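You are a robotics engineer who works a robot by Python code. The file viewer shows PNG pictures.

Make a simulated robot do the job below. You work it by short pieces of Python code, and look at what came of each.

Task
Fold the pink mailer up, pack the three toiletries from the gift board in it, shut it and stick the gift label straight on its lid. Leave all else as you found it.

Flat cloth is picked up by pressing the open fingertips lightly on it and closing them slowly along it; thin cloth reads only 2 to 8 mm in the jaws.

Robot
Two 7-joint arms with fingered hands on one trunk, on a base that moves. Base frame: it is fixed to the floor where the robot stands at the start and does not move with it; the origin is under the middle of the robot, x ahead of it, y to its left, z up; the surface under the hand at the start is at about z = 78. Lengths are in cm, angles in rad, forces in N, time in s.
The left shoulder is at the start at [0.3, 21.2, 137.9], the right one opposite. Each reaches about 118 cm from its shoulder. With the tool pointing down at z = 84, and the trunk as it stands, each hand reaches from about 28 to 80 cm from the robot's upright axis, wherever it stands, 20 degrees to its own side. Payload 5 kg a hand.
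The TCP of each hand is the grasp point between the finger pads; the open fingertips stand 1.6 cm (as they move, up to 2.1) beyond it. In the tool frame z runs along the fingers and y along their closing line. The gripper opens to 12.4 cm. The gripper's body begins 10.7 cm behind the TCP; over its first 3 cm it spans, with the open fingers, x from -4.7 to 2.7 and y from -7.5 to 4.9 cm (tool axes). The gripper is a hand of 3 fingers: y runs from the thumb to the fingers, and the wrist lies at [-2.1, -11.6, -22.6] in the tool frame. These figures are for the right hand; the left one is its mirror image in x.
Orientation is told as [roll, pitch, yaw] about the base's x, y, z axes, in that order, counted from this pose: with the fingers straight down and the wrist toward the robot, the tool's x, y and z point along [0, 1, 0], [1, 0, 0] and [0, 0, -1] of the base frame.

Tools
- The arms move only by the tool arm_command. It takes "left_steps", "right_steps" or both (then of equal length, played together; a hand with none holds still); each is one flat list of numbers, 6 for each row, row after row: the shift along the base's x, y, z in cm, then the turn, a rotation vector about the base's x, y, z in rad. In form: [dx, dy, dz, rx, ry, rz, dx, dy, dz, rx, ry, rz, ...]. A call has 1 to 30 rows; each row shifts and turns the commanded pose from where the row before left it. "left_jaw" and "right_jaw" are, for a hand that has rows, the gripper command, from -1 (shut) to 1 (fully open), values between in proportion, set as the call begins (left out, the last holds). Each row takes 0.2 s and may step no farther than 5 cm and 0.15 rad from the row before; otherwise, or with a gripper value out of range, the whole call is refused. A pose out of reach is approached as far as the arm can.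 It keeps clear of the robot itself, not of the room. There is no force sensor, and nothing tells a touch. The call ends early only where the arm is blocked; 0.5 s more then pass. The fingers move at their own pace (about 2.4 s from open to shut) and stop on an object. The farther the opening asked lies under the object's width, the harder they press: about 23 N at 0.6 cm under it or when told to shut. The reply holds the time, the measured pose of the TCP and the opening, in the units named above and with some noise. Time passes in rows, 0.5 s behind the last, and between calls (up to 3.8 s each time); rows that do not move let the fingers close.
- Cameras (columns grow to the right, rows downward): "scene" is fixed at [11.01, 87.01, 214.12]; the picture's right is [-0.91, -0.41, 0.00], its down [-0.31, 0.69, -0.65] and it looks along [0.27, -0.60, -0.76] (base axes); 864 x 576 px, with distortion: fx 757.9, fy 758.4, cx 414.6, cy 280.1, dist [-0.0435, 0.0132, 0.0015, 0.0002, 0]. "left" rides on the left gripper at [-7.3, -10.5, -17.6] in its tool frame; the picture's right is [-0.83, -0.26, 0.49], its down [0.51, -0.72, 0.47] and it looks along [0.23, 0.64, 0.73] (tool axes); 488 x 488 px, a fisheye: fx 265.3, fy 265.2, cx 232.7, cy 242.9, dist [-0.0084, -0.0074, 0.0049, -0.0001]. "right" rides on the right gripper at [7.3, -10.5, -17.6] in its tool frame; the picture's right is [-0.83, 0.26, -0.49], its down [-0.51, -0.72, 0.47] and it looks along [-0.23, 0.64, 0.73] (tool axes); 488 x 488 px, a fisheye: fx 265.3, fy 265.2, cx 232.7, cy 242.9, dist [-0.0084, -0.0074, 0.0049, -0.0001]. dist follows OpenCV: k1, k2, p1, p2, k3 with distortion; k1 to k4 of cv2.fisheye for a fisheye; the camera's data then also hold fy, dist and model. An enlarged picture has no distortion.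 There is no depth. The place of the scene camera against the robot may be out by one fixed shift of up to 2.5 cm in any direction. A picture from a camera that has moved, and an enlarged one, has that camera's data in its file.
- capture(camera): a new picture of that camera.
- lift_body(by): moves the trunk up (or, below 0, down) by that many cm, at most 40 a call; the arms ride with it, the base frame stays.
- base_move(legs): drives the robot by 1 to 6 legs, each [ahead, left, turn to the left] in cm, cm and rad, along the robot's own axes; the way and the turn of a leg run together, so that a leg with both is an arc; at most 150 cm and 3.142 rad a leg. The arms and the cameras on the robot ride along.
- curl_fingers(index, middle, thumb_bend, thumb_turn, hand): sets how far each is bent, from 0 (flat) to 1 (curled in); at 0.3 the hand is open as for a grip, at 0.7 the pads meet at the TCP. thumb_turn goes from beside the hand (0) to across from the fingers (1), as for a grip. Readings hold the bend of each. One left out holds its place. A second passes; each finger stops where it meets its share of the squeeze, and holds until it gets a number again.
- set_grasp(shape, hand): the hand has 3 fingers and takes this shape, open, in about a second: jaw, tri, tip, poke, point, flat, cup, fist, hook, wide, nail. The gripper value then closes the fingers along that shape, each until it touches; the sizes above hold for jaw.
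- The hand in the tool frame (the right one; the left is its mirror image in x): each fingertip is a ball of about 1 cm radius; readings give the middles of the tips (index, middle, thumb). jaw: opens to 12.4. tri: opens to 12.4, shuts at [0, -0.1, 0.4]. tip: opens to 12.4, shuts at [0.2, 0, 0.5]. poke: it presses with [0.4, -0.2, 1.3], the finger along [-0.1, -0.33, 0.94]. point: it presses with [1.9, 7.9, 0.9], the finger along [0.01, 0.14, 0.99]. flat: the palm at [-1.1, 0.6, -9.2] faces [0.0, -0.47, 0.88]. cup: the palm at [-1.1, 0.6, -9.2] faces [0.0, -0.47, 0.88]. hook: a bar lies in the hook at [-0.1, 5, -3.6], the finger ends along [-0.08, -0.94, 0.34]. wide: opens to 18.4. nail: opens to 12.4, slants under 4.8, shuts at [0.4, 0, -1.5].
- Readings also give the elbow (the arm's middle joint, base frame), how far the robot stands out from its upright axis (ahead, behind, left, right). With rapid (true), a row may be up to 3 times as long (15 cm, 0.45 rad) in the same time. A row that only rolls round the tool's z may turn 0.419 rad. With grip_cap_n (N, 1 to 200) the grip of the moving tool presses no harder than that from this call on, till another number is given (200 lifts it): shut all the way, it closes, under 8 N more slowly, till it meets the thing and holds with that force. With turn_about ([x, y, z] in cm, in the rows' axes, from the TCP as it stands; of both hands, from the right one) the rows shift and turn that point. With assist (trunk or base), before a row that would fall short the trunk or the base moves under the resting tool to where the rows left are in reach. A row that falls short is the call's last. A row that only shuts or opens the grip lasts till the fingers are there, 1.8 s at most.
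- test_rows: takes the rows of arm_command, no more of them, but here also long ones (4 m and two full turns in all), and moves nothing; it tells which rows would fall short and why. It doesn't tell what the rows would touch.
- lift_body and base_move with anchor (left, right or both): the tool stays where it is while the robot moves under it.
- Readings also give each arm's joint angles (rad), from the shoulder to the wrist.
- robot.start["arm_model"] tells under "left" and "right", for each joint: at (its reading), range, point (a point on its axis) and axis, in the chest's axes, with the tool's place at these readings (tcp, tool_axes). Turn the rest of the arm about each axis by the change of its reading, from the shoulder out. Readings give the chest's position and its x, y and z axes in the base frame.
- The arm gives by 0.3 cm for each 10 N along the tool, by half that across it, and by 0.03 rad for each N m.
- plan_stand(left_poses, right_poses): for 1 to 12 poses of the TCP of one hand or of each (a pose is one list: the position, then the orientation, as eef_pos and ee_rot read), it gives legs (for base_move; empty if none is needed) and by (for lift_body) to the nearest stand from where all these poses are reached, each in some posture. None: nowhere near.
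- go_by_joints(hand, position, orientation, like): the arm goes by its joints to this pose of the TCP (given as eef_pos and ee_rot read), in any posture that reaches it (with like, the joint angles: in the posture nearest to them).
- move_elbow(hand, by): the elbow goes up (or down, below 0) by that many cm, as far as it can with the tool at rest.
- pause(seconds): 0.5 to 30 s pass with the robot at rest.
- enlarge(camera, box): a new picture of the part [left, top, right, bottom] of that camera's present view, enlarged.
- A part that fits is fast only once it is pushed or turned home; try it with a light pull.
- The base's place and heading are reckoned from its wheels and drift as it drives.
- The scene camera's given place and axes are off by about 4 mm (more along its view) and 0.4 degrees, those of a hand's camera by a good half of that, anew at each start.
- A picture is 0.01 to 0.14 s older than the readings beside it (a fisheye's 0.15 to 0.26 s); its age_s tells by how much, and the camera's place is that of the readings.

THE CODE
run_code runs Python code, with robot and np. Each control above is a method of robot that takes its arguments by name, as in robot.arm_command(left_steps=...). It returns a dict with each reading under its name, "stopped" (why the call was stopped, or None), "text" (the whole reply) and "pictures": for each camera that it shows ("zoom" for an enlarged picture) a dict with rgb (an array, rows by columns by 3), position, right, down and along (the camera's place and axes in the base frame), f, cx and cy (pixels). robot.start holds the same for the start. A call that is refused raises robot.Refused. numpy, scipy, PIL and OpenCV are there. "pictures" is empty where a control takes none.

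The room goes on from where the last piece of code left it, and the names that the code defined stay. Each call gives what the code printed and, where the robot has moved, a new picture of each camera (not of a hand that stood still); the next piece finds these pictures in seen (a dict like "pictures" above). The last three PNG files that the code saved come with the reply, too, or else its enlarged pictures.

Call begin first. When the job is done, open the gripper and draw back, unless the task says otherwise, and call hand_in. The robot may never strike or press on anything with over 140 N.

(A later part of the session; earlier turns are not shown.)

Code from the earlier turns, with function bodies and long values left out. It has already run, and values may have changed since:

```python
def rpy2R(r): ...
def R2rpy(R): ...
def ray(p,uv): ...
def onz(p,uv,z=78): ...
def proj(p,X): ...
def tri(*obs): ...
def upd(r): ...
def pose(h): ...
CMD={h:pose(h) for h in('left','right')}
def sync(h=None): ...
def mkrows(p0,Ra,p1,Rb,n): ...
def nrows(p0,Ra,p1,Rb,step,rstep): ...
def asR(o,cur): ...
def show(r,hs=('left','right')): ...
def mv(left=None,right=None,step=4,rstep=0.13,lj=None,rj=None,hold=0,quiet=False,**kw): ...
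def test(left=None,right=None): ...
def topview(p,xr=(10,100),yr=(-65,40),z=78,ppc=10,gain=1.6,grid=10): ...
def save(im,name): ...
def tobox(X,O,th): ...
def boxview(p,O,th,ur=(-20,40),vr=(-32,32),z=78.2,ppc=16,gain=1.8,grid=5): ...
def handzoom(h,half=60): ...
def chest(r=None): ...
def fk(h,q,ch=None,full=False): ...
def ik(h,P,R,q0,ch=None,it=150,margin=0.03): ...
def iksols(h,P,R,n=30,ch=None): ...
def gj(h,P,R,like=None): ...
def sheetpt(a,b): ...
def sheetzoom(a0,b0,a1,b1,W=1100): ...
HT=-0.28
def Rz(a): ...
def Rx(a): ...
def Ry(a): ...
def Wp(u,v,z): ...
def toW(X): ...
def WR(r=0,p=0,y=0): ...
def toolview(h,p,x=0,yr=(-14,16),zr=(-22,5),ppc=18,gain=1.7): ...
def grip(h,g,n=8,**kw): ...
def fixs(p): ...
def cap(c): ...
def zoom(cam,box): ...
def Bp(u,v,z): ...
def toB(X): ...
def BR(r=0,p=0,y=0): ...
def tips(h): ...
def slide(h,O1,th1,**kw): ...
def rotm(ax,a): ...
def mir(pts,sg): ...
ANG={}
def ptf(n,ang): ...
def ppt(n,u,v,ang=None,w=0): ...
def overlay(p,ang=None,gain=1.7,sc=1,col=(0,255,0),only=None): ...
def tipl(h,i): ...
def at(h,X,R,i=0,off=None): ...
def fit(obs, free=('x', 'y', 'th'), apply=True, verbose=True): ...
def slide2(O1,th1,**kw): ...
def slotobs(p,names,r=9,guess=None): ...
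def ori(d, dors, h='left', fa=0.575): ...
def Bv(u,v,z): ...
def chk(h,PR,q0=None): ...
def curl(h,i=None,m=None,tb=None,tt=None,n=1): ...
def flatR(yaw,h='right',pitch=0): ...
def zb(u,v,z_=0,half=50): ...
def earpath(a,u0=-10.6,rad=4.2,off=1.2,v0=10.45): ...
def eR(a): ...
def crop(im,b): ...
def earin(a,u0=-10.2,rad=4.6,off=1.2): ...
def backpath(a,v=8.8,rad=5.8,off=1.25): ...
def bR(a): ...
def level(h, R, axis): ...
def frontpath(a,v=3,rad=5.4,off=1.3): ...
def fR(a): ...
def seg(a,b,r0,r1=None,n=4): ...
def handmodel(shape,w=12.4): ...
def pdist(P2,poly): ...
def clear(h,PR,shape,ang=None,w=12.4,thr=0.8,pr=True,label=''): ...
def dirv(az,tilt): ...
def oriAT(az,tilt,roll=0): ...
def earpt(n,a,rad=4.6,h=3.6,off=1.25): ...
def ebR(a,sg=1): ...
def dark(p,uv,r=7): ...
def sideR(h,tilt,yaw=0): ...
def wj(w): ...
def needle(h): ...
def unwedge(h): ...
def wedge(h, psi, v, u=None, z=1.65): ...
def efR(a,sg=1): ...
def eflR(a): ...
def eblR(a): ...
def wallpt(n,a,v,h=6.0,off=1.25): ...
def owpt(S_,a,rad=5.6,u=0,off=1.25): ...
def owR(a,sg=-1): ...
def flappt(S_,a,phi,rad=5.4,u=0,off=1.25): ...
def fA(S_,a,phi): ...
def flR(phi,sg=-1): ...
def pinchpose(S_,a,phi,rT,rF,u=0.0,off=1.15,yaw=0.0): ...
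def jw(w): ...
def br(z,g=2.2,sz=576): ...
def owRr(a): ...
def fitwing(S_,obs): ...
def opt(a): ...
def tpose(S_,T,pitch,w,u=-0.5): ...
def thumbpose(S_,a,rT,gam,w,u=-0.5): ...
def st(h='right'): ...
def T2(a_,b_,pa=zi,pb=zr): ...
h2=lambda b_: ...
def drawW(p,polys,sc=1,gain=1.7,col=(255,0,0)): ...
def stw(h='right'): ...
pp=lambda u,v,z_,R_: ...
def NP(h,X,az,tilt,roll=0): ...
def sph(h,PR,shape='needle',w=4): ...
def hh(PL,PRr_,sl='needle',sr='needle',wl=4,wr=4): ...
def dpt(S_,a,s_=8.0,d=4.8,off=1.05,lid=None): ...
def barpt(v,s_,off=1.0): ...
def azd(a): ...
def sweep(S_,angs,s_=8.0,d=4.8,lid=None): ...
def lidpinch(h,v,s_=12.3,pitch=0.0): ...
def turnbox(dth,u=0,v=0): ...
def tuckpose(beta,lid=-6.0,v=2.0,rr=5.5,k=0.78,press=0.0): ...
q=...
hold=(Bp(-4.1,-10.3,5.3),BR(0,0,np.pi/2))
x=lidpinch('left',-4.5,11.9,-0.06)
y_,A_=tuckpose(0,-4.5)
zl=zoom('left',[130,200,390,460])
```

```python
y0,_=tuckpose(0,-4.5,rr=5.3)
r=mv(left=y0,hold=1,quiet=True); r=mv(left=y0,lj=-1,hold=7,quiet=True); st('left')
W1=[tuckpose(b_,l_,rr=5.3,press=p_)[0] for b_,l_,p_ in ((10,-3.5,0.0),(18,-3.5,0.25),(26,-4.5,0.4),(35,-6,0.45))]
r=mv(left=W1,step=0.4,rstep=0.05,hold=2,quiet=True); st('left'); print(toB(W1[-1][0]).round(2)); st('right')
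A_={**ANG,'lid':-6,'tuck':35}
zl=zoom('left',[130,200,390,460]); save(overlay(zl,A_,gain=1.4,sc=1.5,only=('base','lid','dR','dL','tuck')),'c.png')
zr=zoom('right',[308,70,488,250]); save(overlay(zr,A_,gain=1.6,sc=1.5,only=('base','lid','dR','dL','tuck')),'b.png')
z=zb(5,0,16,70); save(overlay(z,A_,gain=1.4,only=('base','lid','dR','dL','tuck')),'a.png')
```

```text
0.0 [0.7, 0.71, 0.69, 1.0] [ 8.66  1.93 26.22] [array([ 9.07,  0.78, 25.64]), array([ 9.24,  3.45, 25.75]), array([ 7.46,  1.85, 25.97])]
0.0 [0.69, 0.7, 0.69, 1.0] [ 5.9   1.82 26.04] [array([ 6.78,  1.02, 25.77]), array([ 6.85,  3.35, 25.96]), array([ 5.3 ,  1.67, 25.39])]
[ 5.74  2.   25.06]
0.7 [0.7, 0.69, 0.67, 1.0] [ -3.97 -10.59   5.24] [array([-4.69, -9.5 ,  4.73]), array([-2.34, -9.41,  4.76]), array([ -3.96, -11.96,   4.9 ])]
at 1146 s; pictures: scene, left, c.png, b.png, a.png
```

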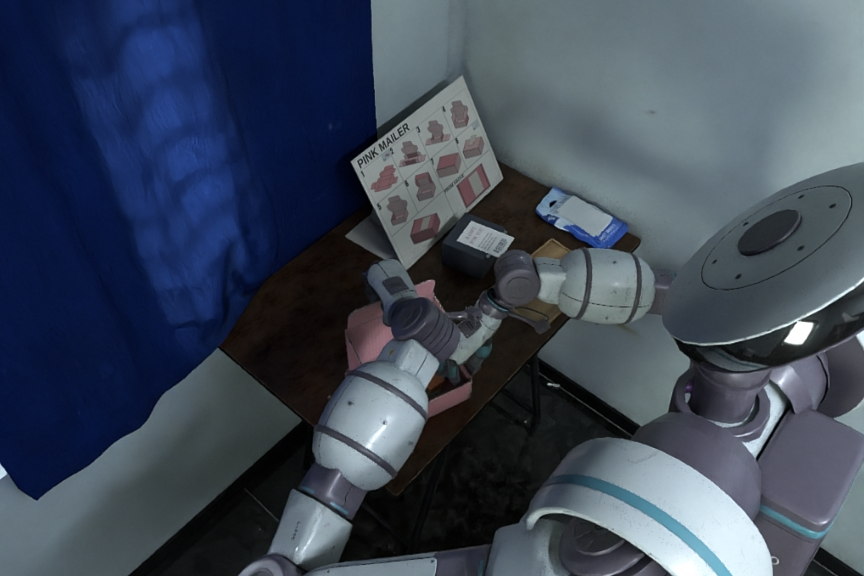

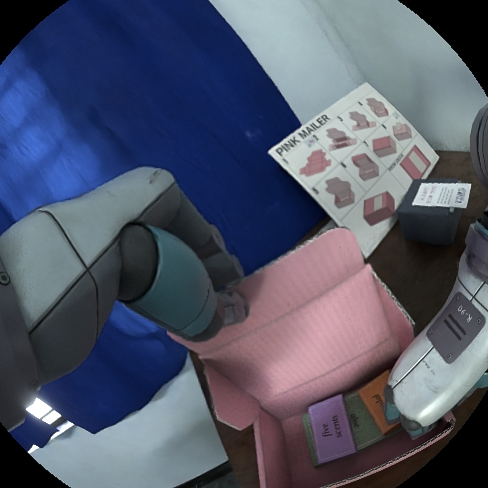

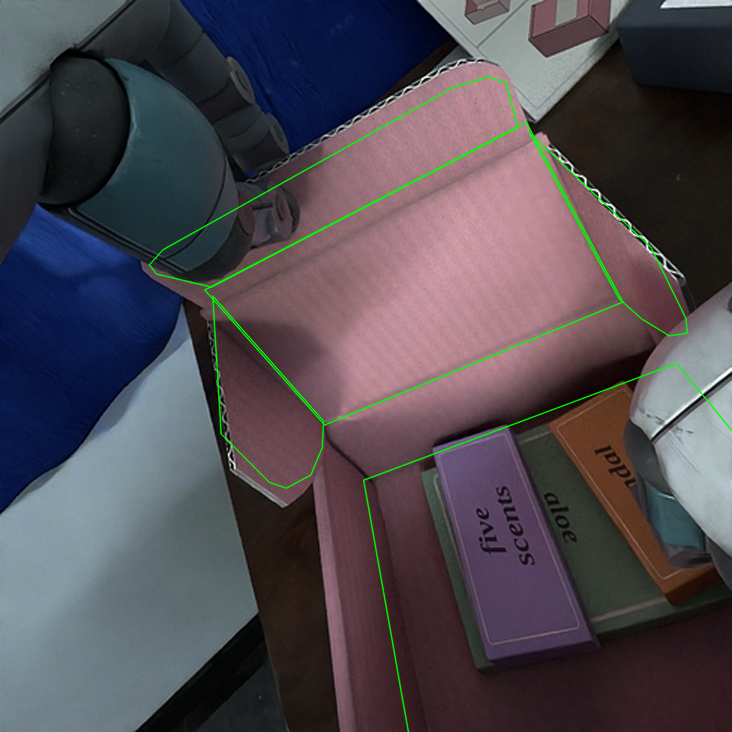

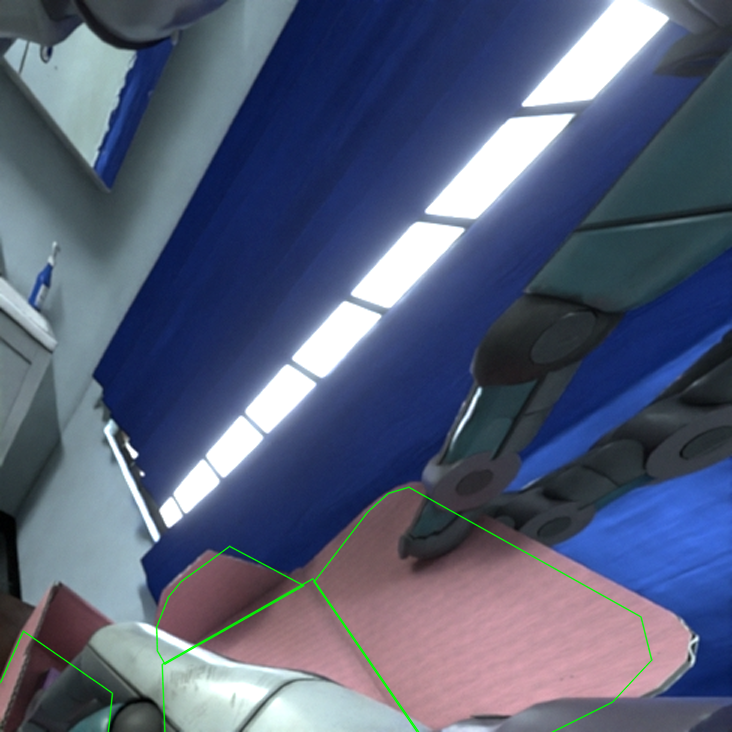

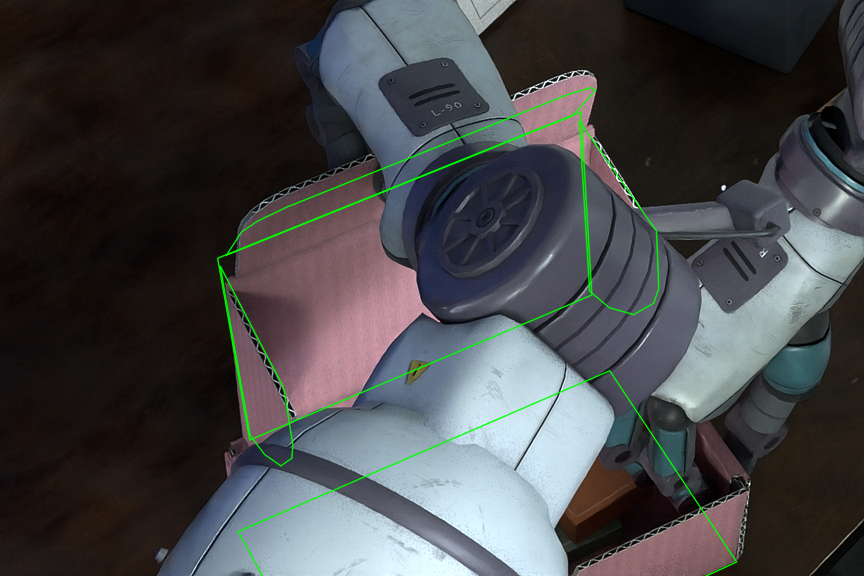

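```python
for b_,l_,p_ in ((39,-7.5,0.45),(43,-9,0.45),(48,-10,0.4),(54,-10,0.35),(60,-10,0.3)):
    y_,A_=tuckpose(b_,l_,rr=5.3,press=p_)
    r=mv(left=y_,step=0.3,rstep=0.05,hold=2,quiet=True); e_=toB(pose('left')[0])-toB(y_[0]); print(b_,toB(y_[0]).round(2),e_.round(2),r['left_gripper_width'])
    if np.linalg.norm(e_)>1.5: break
zl=zoom('left',[130,200,390,460]); save(overlay(zl,A_,gain=1.4,sc=1.5,only=('base','lid','dR','dL','tuck')),'c.png')
zr=zoom('right',[308,70,488,250]); save(overlay(zr,A_,gain=1.6,sc=1.5,only=('base','lid','dR','dL','tuck')),'b.png')
z=zb(5,0,16,70); save(overlay(z,A_,gain=1.4,only=('base','lid','dR','dL','tuck')),'a.png')
```

```text
39 [ 5.86  2.   24.89] [-0.01 -0.17  1.19] 0.0
43 [ 5.99  2.   24.7 ] [-0.06 -0.3   1.01] 0.0
48 [ 5.89  2.   24.48] [ 0.05 -0.23  1.01] 0.0
54 [ 5.45  2.   24.14] [ 0.01 -0.22  0.83] 0.0
60 [ 5.05  2.   23.76] [ 0.08 -0.23  0.76] 0.0
at 1151 s; pictures: scene, left, c.png, b.png, a.png
```

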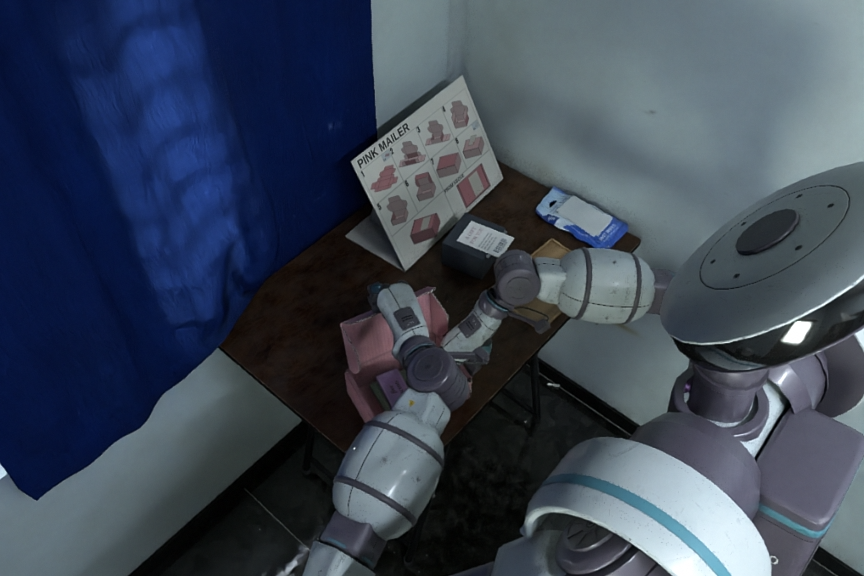

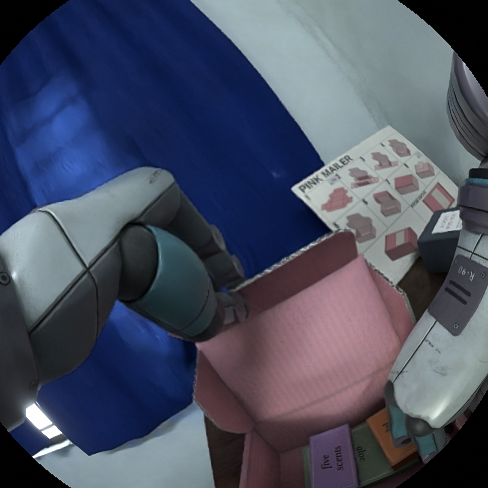

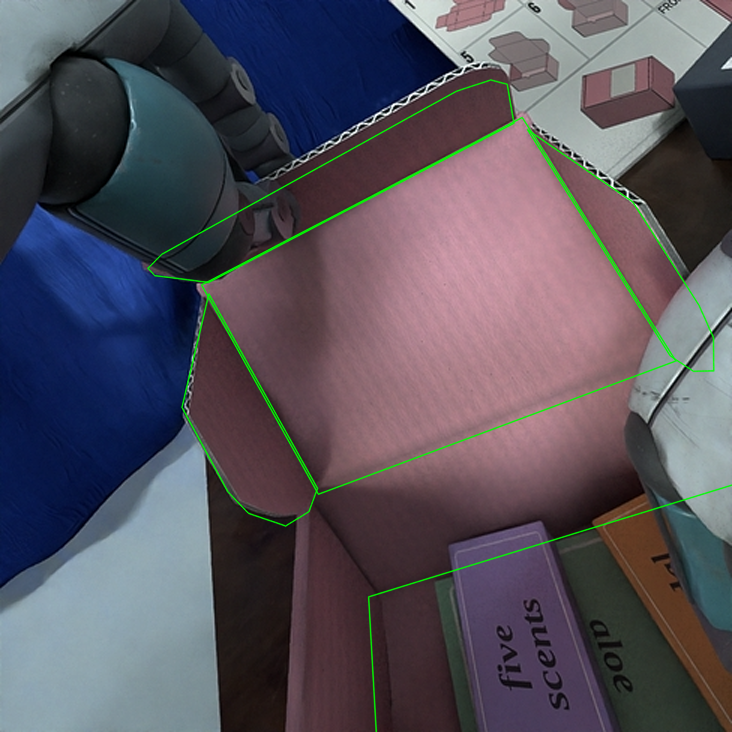

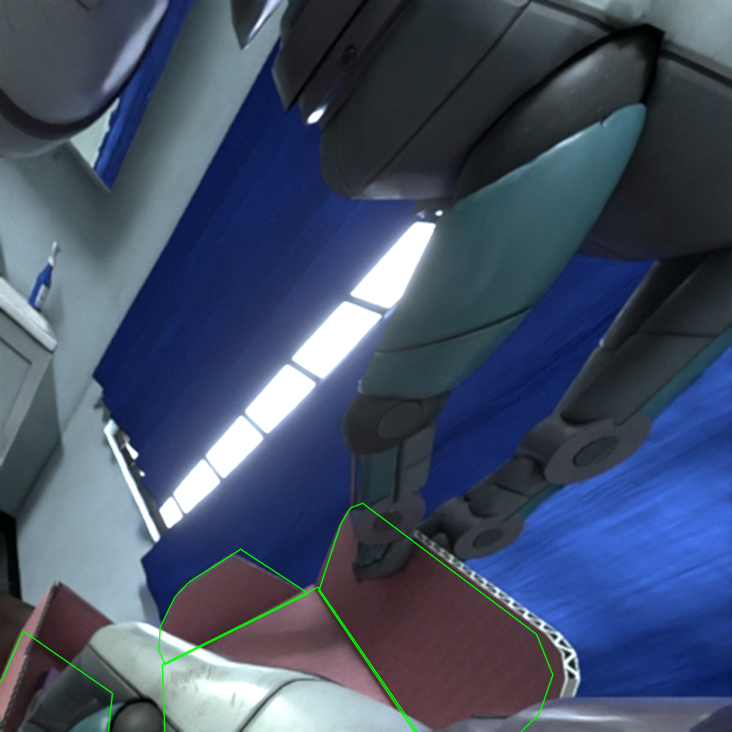

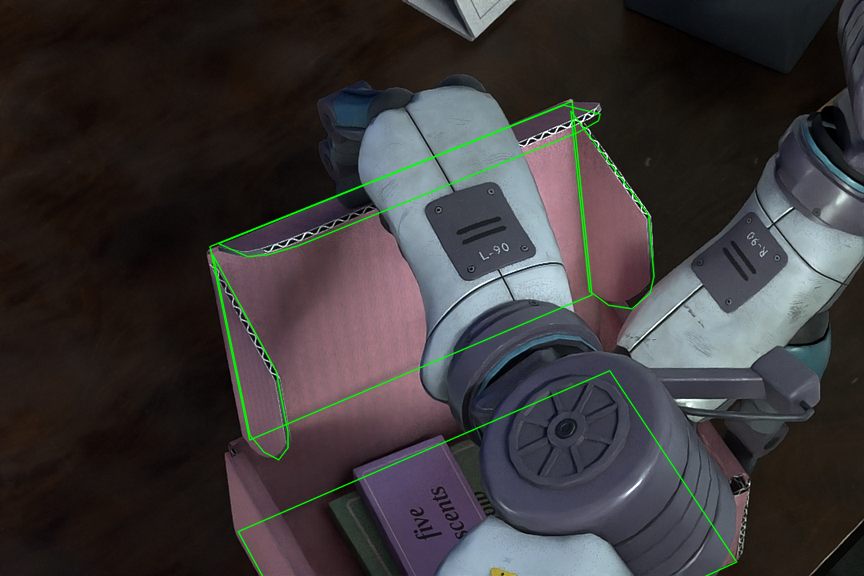

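```python
for b_,l_,p_ in ((68,-10,0.3),(76,-10,0.3),(84,-10,0.25),(92,-10,0.25),(100,-10,0.2),(105,-10,0.2)):
    y_,A_=tuckpose(b_,l_,rr=5.3,press=p_)
    r=mv(left=y_,step=0.4,rstep=0.05,hold=1,quiet=True); e_=toB(pose('left')[0])-toB(y_[0]); print(b_,toB(y_[0]).round(2),e_.round(2),r['left_gripper_width'])
    if np.linalg.norm(e_)>1.5 or r['bad']: break
zl=zoom('left',[130,200,390,460]); save(overlay(zl,A_,gain=1.4,sc=1.5,only=('base','lid','dR','dL','tuck')),'c.png')
zr=zoom('right',[308,70,488,250]); save(overlay(zr,A_,gain=1.6,sc=1.5,only=('base','lid','dR','dL','tuck')),'b.png')
z=zb(5,0,16,70); save(overlay(z,A_,gain=1.4,only=('base','lid','dR','dL','tuck')),'a.png')
```

```text
68 [ 4.59  2.   23.13] [ 0.02 -0.27  0.66] 0.0
76 [ 4.22  2.   22.44] [-0.03 -0.24  0.66] 0.0
84 [ 3.94  2.   21.75] [-0.02 -0.24  0.61] 0.0
92 [ 3.77  2.   20.99] [ 0.1  -0.14  0.42] 0.0
100 [ 3.69  2.   20.25] [ 0.18 -0.27  0.56] 0.0
105 [ 3.71  2.   19.76] [ 0.11 -0.17  0.58] 0.0
at 1156 s; pictures: scene, left, c.png, b.png, a.png
```

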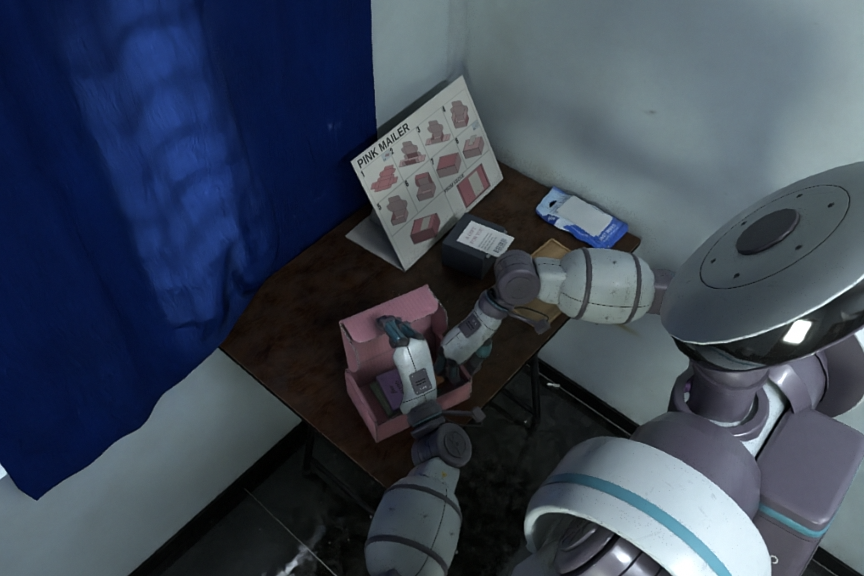

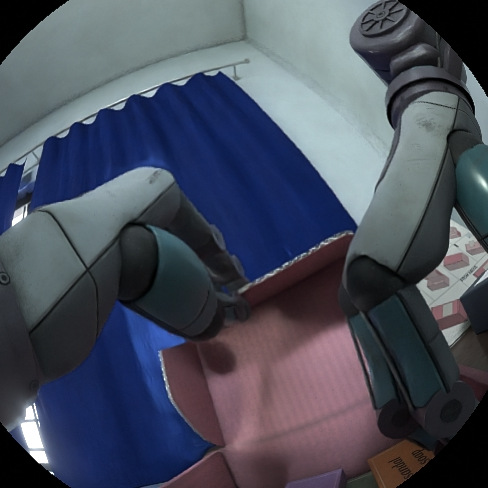

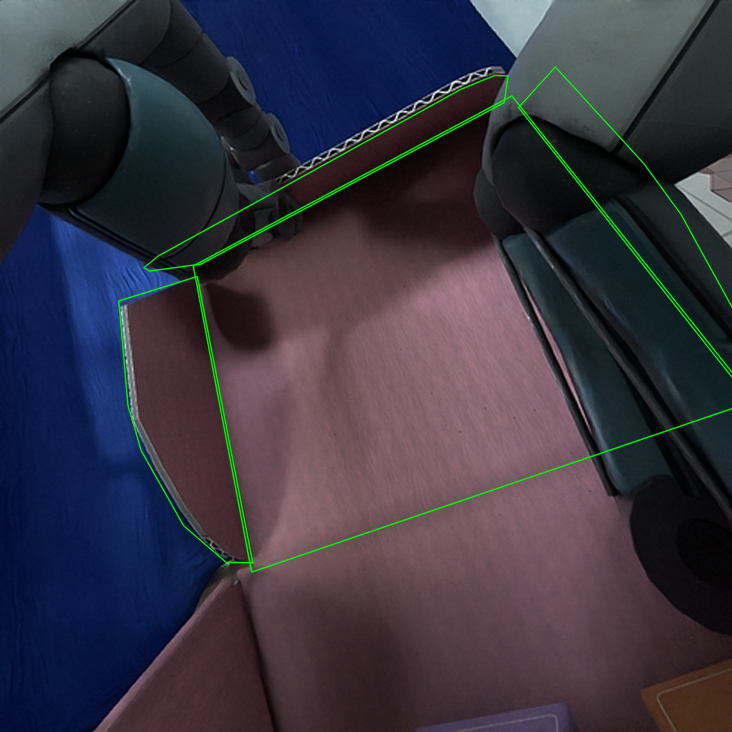

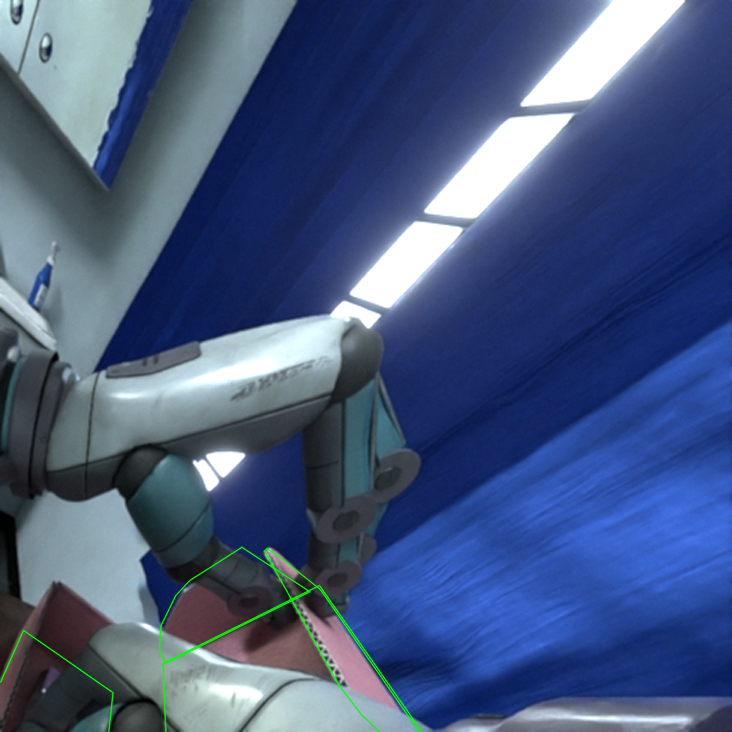

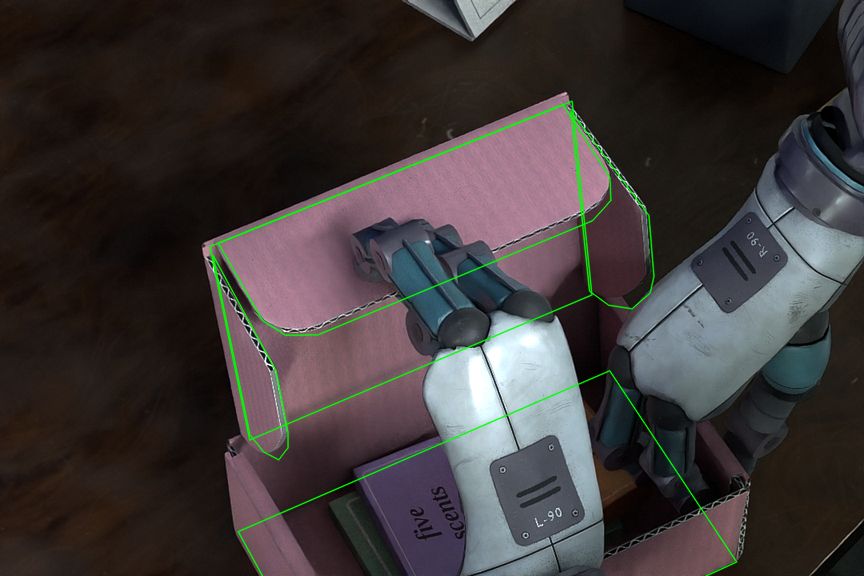

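```python
for b_,l_,p_ in ((109,-10,0.2),(112,-10,0.2)):
    y_,A_=tuckpose(b_,l_,rr=5.3,press=p_); r=mv(left=y_,step=0.4,rstep=0.05,hold=1,quiet=True)
z=zb(5,0,16,70); save(overlay(z,A_,gain=1.4,only=('base','lid','dR','dL','tuck')),'a.png')
W1=[tuckpose(b_,l_,rr=5.3,press=0)[0] for b_,l_ in ((100,-9),(90,-7),(80,-5),(76,-4))]
r=mv(left=W1,step=0.5,rstep=0.06,hold=1,quiet=True); st('left')
r=mv(left=W1[-1],lj=jw(4.5),hold=6,quiet=True)
Pl,Rl=CMD['left']
r=mv(left=[(Pl-6*Rl[:,2],Rl),(Pl-9*Rl[:,2]+Bv(0,10,0),Rl)],step=1.5,hold=2,quiet=True); st('left')
A_={**ANG,'lid':-4,'tuck':76}
zl=zoom('left',[200,150,440,390]); save(overlay(zl,A_,gain=1.4,sc=1.5,only=('base','lid','dR','dL','tuck')),'c.png')
z=zb(5,0,16,70); save(overlay(z,A_,gain=1.4,only=('base','lid','dR','dL','tuck')),'b.png')
```

```text
0.0 [0.7, 0.7, 0.69, 1.0] [ 2.65  1.83 22.65] [array([ 3.54,  1.11, 22.88]), array([ 3.5 ,  3.32, 23.09]), array([ 2.27,  1.68, 21.58])]
4.43 [0.56, 0.56, 0.56, 1.0] [-4.89 11.95 27.25] [array([-2.8 , 11.23, 29.68]), array([-2.73, 13.57, 29.69]), array([-6.31, 11.95, 24.21])]
at 1166 s; pictures: scene, left, a.png, c.png, b.png
```

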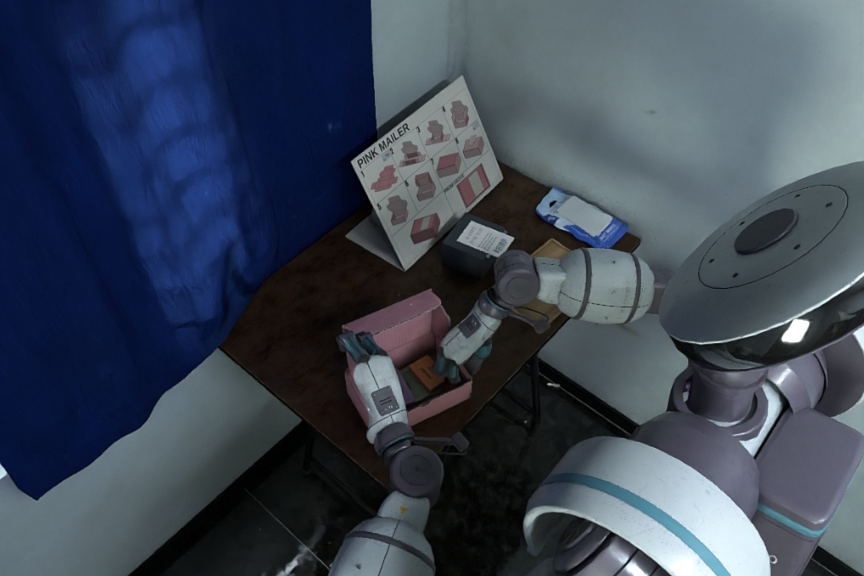

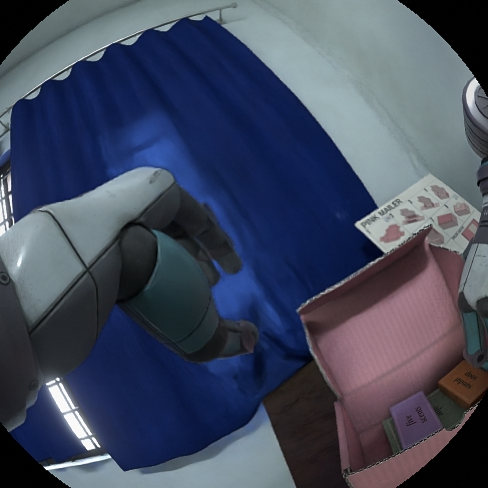

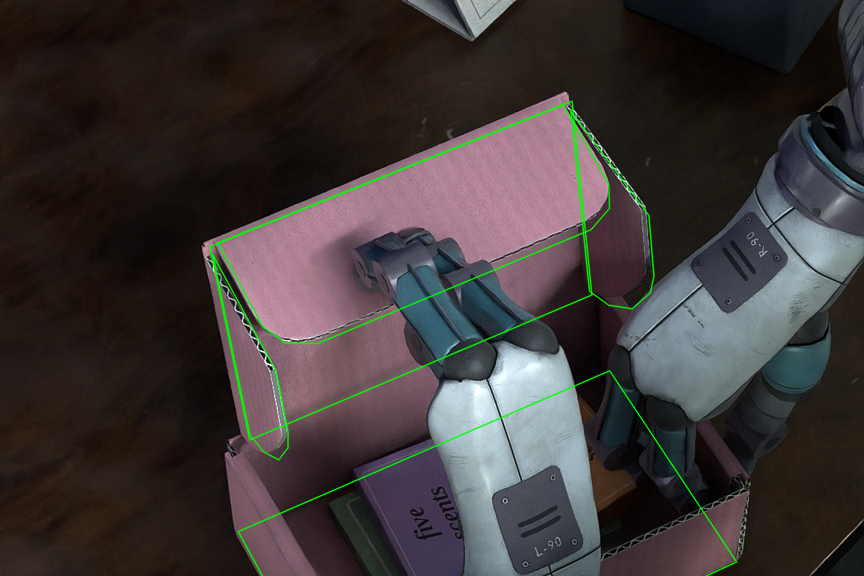

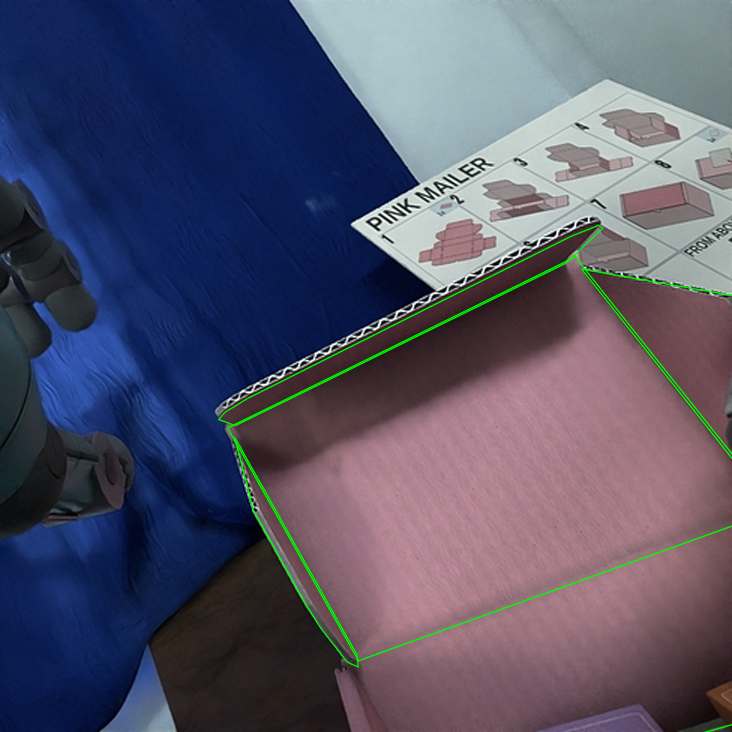

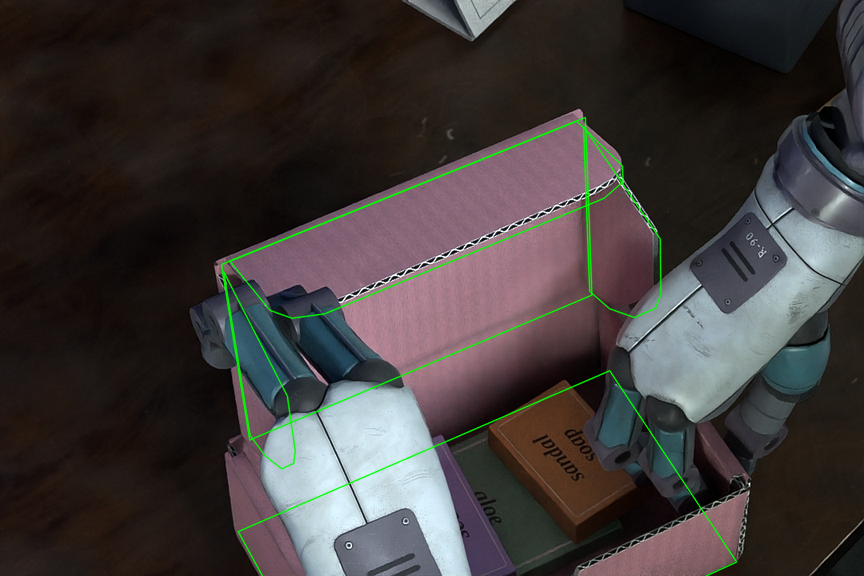

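```python
ANG.update(lid=-5.5,tuck=74.0)
r=mv(left=(Wp(34,36,104),WR(0,-0.3,-0.7)),step=3,quiet=True)
r=mv(right=hold,step=0.3,hold=1,quiet=True)
r=slide('right',Wp(48.5,6,78),HT-0.03,step=0.6,rstep=0.025,hold=3,quiet=True); st('right')
Pr,Rr=CMD['right']
r=mv(right=(Pr,Rr),rj=jw(3.2),hold=5,quiet=True)
r=mv(right=[(Pr+Bv(-0.3,0,7),Rr),(Bp(-10,-22,18),BR(0,0,1.1))],step=1.5,hold=2,quiet=True)
z=zb(1,0,9,90); save(overlay(z,ANG,gain=1.4),'a.png')
zr=zoom('right',[150,60,370,280]); save(overlay(zr,ANG,gain=1.4,sc=2),'b.png')
```

```text
0.75 [0.7, 0.7, 0.67, 1.0] [ -4.19 -10.61   5.26] [array([-5.06, -9.47,  4.9 ]), array([-2.6 , -9.55,  4.85]), array([ -4.3 , -12.01,   4.93])]
at 1179 s; pictures: scene, right, left, a.png, b.png
```

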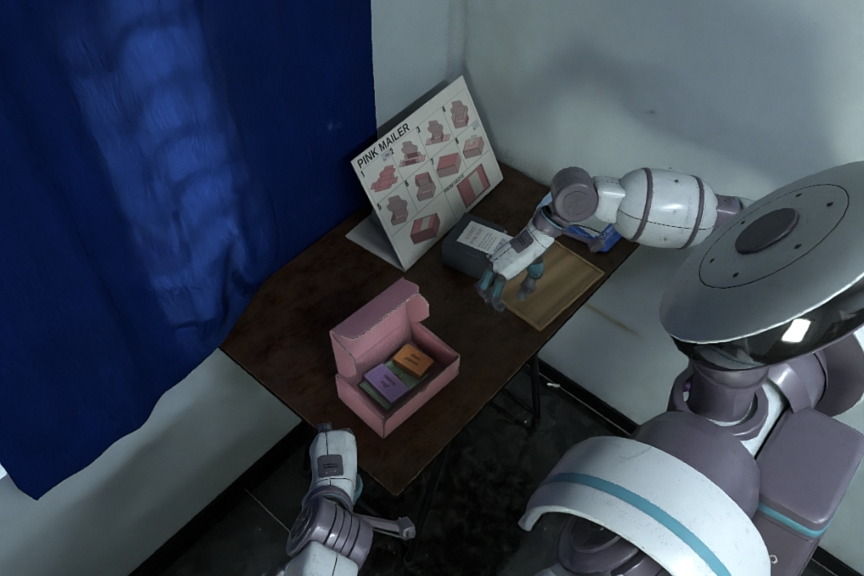

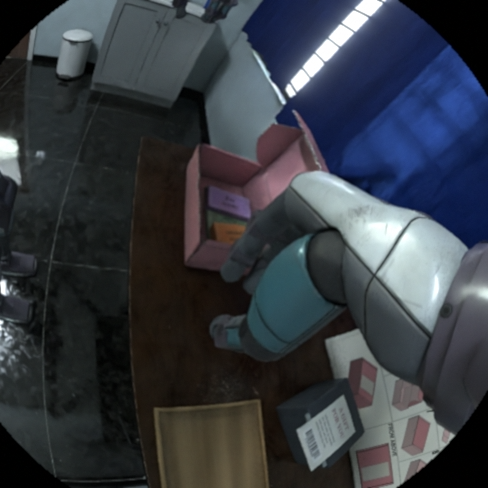

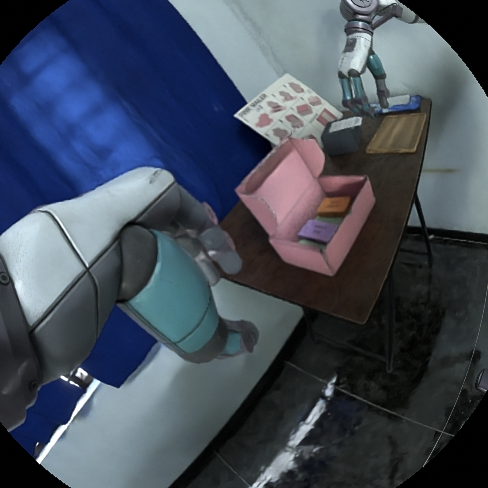

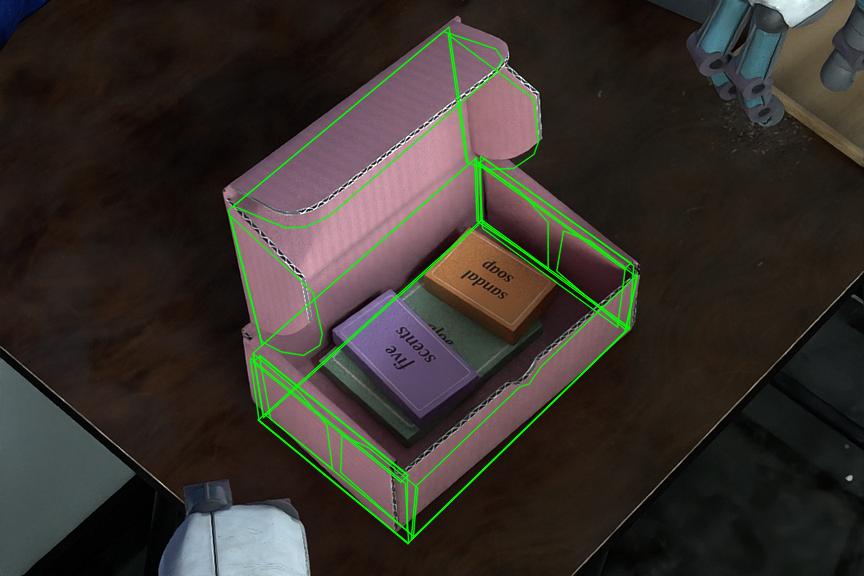

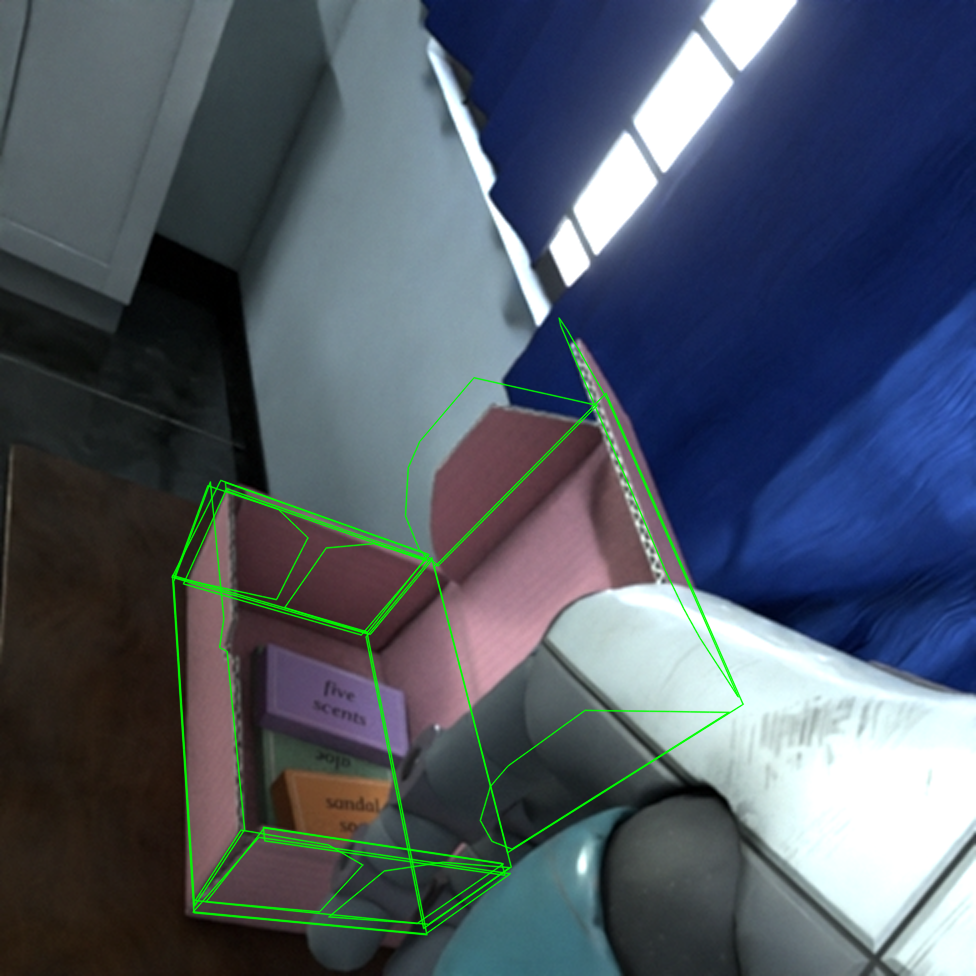

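```python
obs=[(z,'base',-6.8,10.9,(397,531)),(z,'base',6.8,10.9,(252,401)),(z,'base',-6.8,-10.9,(634,325)),(z,'F',-14,-10.45,(639,272)),(z,'F',-14,10.45,(400,477)),(z,'lid',27.15,9.65,(225,190)),(z,'lid',27.15,-9.65,(458,19)),(z,'dL',24.3,16.2,(305,279)),(z,'dR',24.3,-16.2,(538,93)),(z,'B',14.15,10.45,(247,332)),
(zr,'base',-6.8,-10.9,h2((187,914))),(zr,'F',-14,-10.45,h2((239,832))),(zr,'F',-14,10.45,h2((229,494))),(zr,'base',-6.8,10.9,h2((187,590))),(zr,'dL',24.3,16.2,h2((492,406))),(zr,'tuck',33.85,7.2,h2((576,345)))]
fit(obs,free=('x','y','th','F','lid','dL','dR','tuck'))
save(overlay(z,ANG,gain=1.4),'a.png')
print('soap',np.array([toB(onz(z,p_,81.15)) for p_ in [(470,229),(424,272),(511,331),(556,284)]]).round(2))
def lidA(th,beta=None): 
    A_={**ANG,'lid':180-ANG['B']-th}
    if beta is not None: A_['tuck']=beta
    return A_
print(toB(ppt('lid',27.15,0,lidA(90))),toB(ppt('lid',27.15,0,lidA(0))))
```

```text
{'x': 51.094, 'y': 8.576, 'th': -0.366, 'F': 84.115, 'lid': -5.117, 'dL': 91.067, 'dR': 86.001, 'tuck': 75.405} res [0.09 0.1  0.17 0.11 0.31 0.14 0.09 0.28 0.09 0.17 0.25 0.15 0.19 0.51 0.46 0.03] W [49.1   5.46 78.  ] -0.086
soap [[ 5.06 -7.34  3.15]
 [ 4.7  -2.68  3.15]
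 [-2.71 -3.48  3.15]
 [-2.2  -8.24  3.15]]
[ 6.86 -0.   20.57] [-6.14 -0.    7.57]
at 1179 s; pictures: a.png
```

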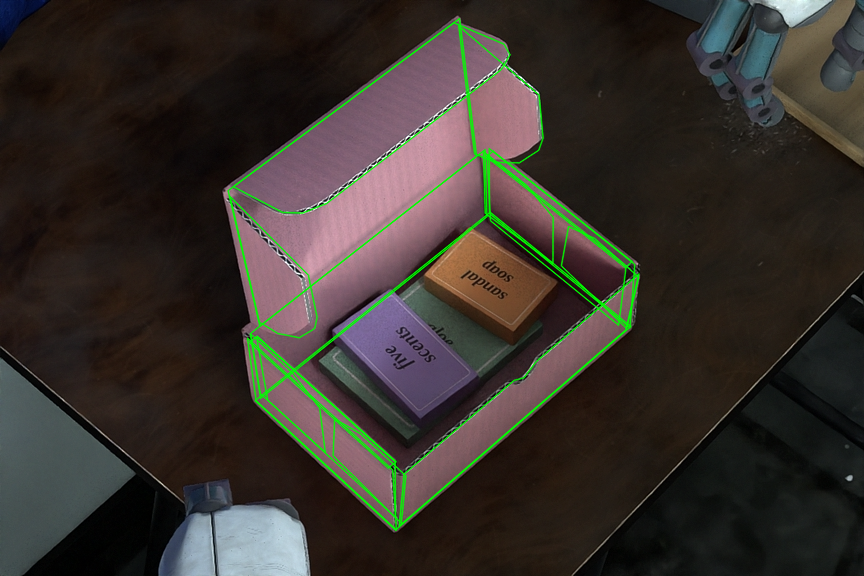

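```python
r=upd(robot.set_grasp(shape='flat',hand='left')); r=upd(robot.pause(seconds=2.5)); print(r['left_bend'],r['left_fingertips'])
fdir=np.array([0,np.cos(0.575),np.sin(0.575)]); Kn=np.array([0,3.7,-9.2])
def flatpose(th,beta,v=2.0,along=7.5,dz=0.0,tilt=0):
    A_=lidA(th,beta); ap=toB(ppt('lid',27.15,0,A_,0.12)); tp=toB(ppt('tuck',33.85,0,A_,0.12))
    zz=max(ap[2]+1.3,tp[2]+2.9)+dz
    R_=oriAT(0,tilt,0)
    return (Bp(ap[0],v,zz)-R_@(Kn+along*fdir),R_),A_
FP=[(96.3,75),(90,79),(84,83),(77,86),(70,84),(62,77),(52,75),(42,75),(32,75),(24,75),(17,75)]
q=None
for th_,b_ in FP:
    y_,A_=flatpose(th_,b_); clear('left',y_,'flat',A_,thr=0.5,label=f'{th_} {toB(y_[0]).round(1)}'); q=chk('left',y_,q)
```

```text
[0.0, 0.0, 0.32, 0.0] [[-1.65, 11.92, -2.96], [1.48, 13.14, -2.42], [-5.27, 6.88, -5.77]]
96.3 [ 2.6  2.  16. ] [('thumb', 'tuck', -0.09)]
left e 0.0 q [ 0.77  0.46 -1.28  2.02 -0.42 -1.35  1.32] mg 0.5 elbow [-34.58  45.57  24.58] wrist [-19.42   4.14  28.6 ]
90 [ 1.1  2.  14.9] [('thumb', 'tuck', -0.03)]
left e 0.0 q [ 0.75  0.47 -1.3   2.03 -0.45 -1.36  1.34] mg 0.49 elbow [-35.53  45.79  24.03] wrist [-20.84   4.14  27.52]
84 [-0.2  2.  13.7] [('thumb', 'tuck', -0.09)]
left e 0.0 q [ 0.72  0.48 -1.31  2.03 -0.49 -1.36  1.35] mg 0.48 elbow [-36.5   45.98  23.49] wrist [-22.2    4.14  26.28]
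77 [-1.8  2.  12.2] [('index', 'lid', 0.12), ('index', 'tuck', 0.12), ('middle', 'lid', 0.45), ('middle', 'tuck', 0.34), ('thumb', 'tuck', -0.19)]
left e 0.0 q [ 0.7   0.48 -1.33  2.04 -0.52 -1.36  1.37] mg 0.48 elbow [-37.62  46.17  22.89] wrist [-23.76   4.14  24.86]
70 [-3.3  2.  11.3] [('index', 'lid', -0.35), ('index', 'tuck', -0.35), ('middle', 'lid', 0.06), ('middle', 'tuck', -0.07), ('thumb', 'tuck', -0.38)]
left e 0.0 q [ 0.68  0.49 -1.35  2.05 -0.55 -1.37  1.39] mg 0.47 elbow [-38.58  46.37  22.44] wrist [-25.28   4.14  23.93]
62 [-5.   2.  10.6] [('index', 'lid', -0.37), ('index', 'tuck', -0.37), ('middle', 'lid', 0.04), ('middle', 'tuck', -0.08), ('thumb', 'tuck', -0.35)]
left e 0.0 q [ 0.65  0.5  -1.36  2.06 -0.58 -1.38  1.4 ] mg 0.45 elbow [-39.57  46.58  22.01] wrist [-26.93   4.14  23.18]
52 [-6.8  2.   9.3] [('index', 'lid', -0.39), ('index', 'tuck', -0.39), ('middle', 'lid', 0.02), ('middle', 'tuck', -0.04), ('thumb', 'tuck', -0.02)]
left e 0.0 q [ 0.62  0.5  -1.38  2.07 -0.62 -1.38  1.42] mg 0.44 elbow [-40.8   46.79  21.47] wrist [-28.82   4.14  21.93]
42 [-8.5  2.   7.7] [('index', 'lid', -0.4), ('index', 'tuck', -0.4), ('middle', 'lid', 0.0), ('middle', 'tuck', -0.01), ('thumb', 'tuck', 0.37)]
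left e 0.0 q [ 0.6   0.51 -1.4   2.06 -0.66 -1.38  1.44] mg 0.45 elbow [-41.99  46.91  20.97] wrist [-30.46   4.14  20.37]
32 [-9.8  2.   5.9] [('index', 'lid', -0.41), ('index', 'tuck', -0.41), ('middle', 'lid', -0.02), ('middle', 'tuck', -0.02)]
left e 0.0 q [ 0.57  0.51 -1.42  2.05 -0.7  -1.38  1.47] mg 0.47 elbow [-43.07  46.94  20.5 ] wrist [-31.81   4.14  18.54]
24 [-10.7   2.    4.3] [('index', 'lid', -0.42), ('index', 'tuck', -0.42), ('middle', 'lid', -0.04), ('middle', 'tuck', -0.04)]
left e 0.0 q [ 0.55  0.51 -1.43  2.02 -0.73 -1.37  1.5 ] mg 0.49 elbow [-43.82  46.89  20.15] wrist [-32.65   4.14  16.94]
17 [-11.2   2.    2.8] [('index', 'lid', -0.42), ('index', 'tuck', -0.42), ('middle', 'lid', -0.12), ('middle', 'tuck', -0.05)]
left e 0.0 q [ 0.54  0.51 -1.44  2.   -0.76 -1.35  1.52] mg 0.51 elbow [-44.37  46.78  19.87] wrist [-33.19   4.14  15.44]
at 1182 s; pictures: scene, left
```

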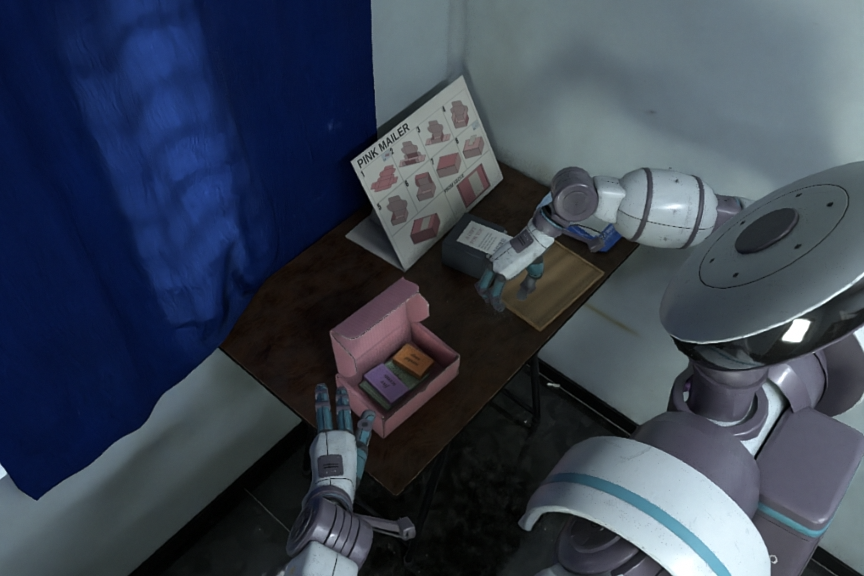

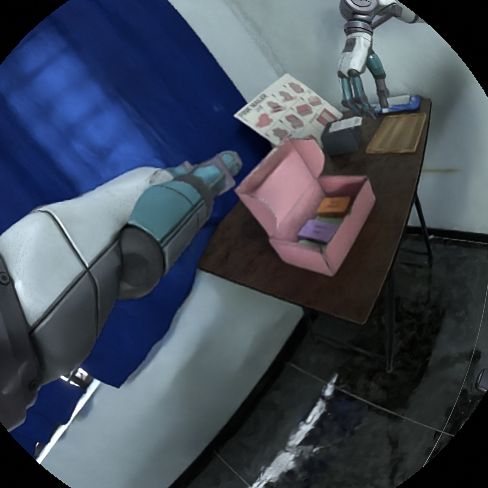

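```python
obsR=(Bp(3,-24,12),BR(0,0,0.62))
y0=flatpose(96.3,75,dz=2.5)[0]
wl=[(y0[0]+Bv(-6,14,5),y0[1]),y0]
r=test(left=wl+[flatpose(*p_)[0] for p_ in FP],right=[obsR]*(2+len(FP)))
if 'every row' in r['text']:
    r=mv(left=wl,right=obsR,step=2.5,hold=2,quiet=True); print([toB(t).round(2) for t in tips('left')])
    r=mv(left=[flatpose(*p_)[0] for p_ in FP[:5]],step=0.4,hold=2,quiet=True); print(toB(pose('left')[0])-toB(CMD['left'][0]),r['left_bend'],r['left_fingertips'])
    A_=lidA(*FP[4])
    z=zb(1,0,9,75); save(overlay(z,A_,gain=1.4,only=('base','lid','dL','dR','tuck')),'a.png')
    pr_=cap('right'); save(overlay(pr_,A_,gain=1.5,sc=2,only=('base','lid','dL','dR','tuck')),'b.png')
```

```text
every row is in reach
left fingertips at the last pose, as now bent (base frame): [[48.6, 9.8, 89.9], [51.0, 12.3, 90.1], [42.0, 8.5, 89.6]]
right fingertips at the last pose, as now bent (base frame): [[47.2, -13.6, 89.7], [48.0, -16.0, 89.8], [42.4, -15.8, 89.9]]
[array([11.15,  0.27, 27.54]), array([12.48,  3.4 , 27.74]), array([ 5.43, -3.24, 27.14])]
[ 0.15 -0.1   0.27] [0.0, 0.0, 0.32, 0.01] [[-1.53, 11.93, -3.15], [1.49, 13.19, -2.46], [-5.18, 6.9, -5.67]]
at 1192 s; pictures: scene, right, left, a.png, b.png
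```

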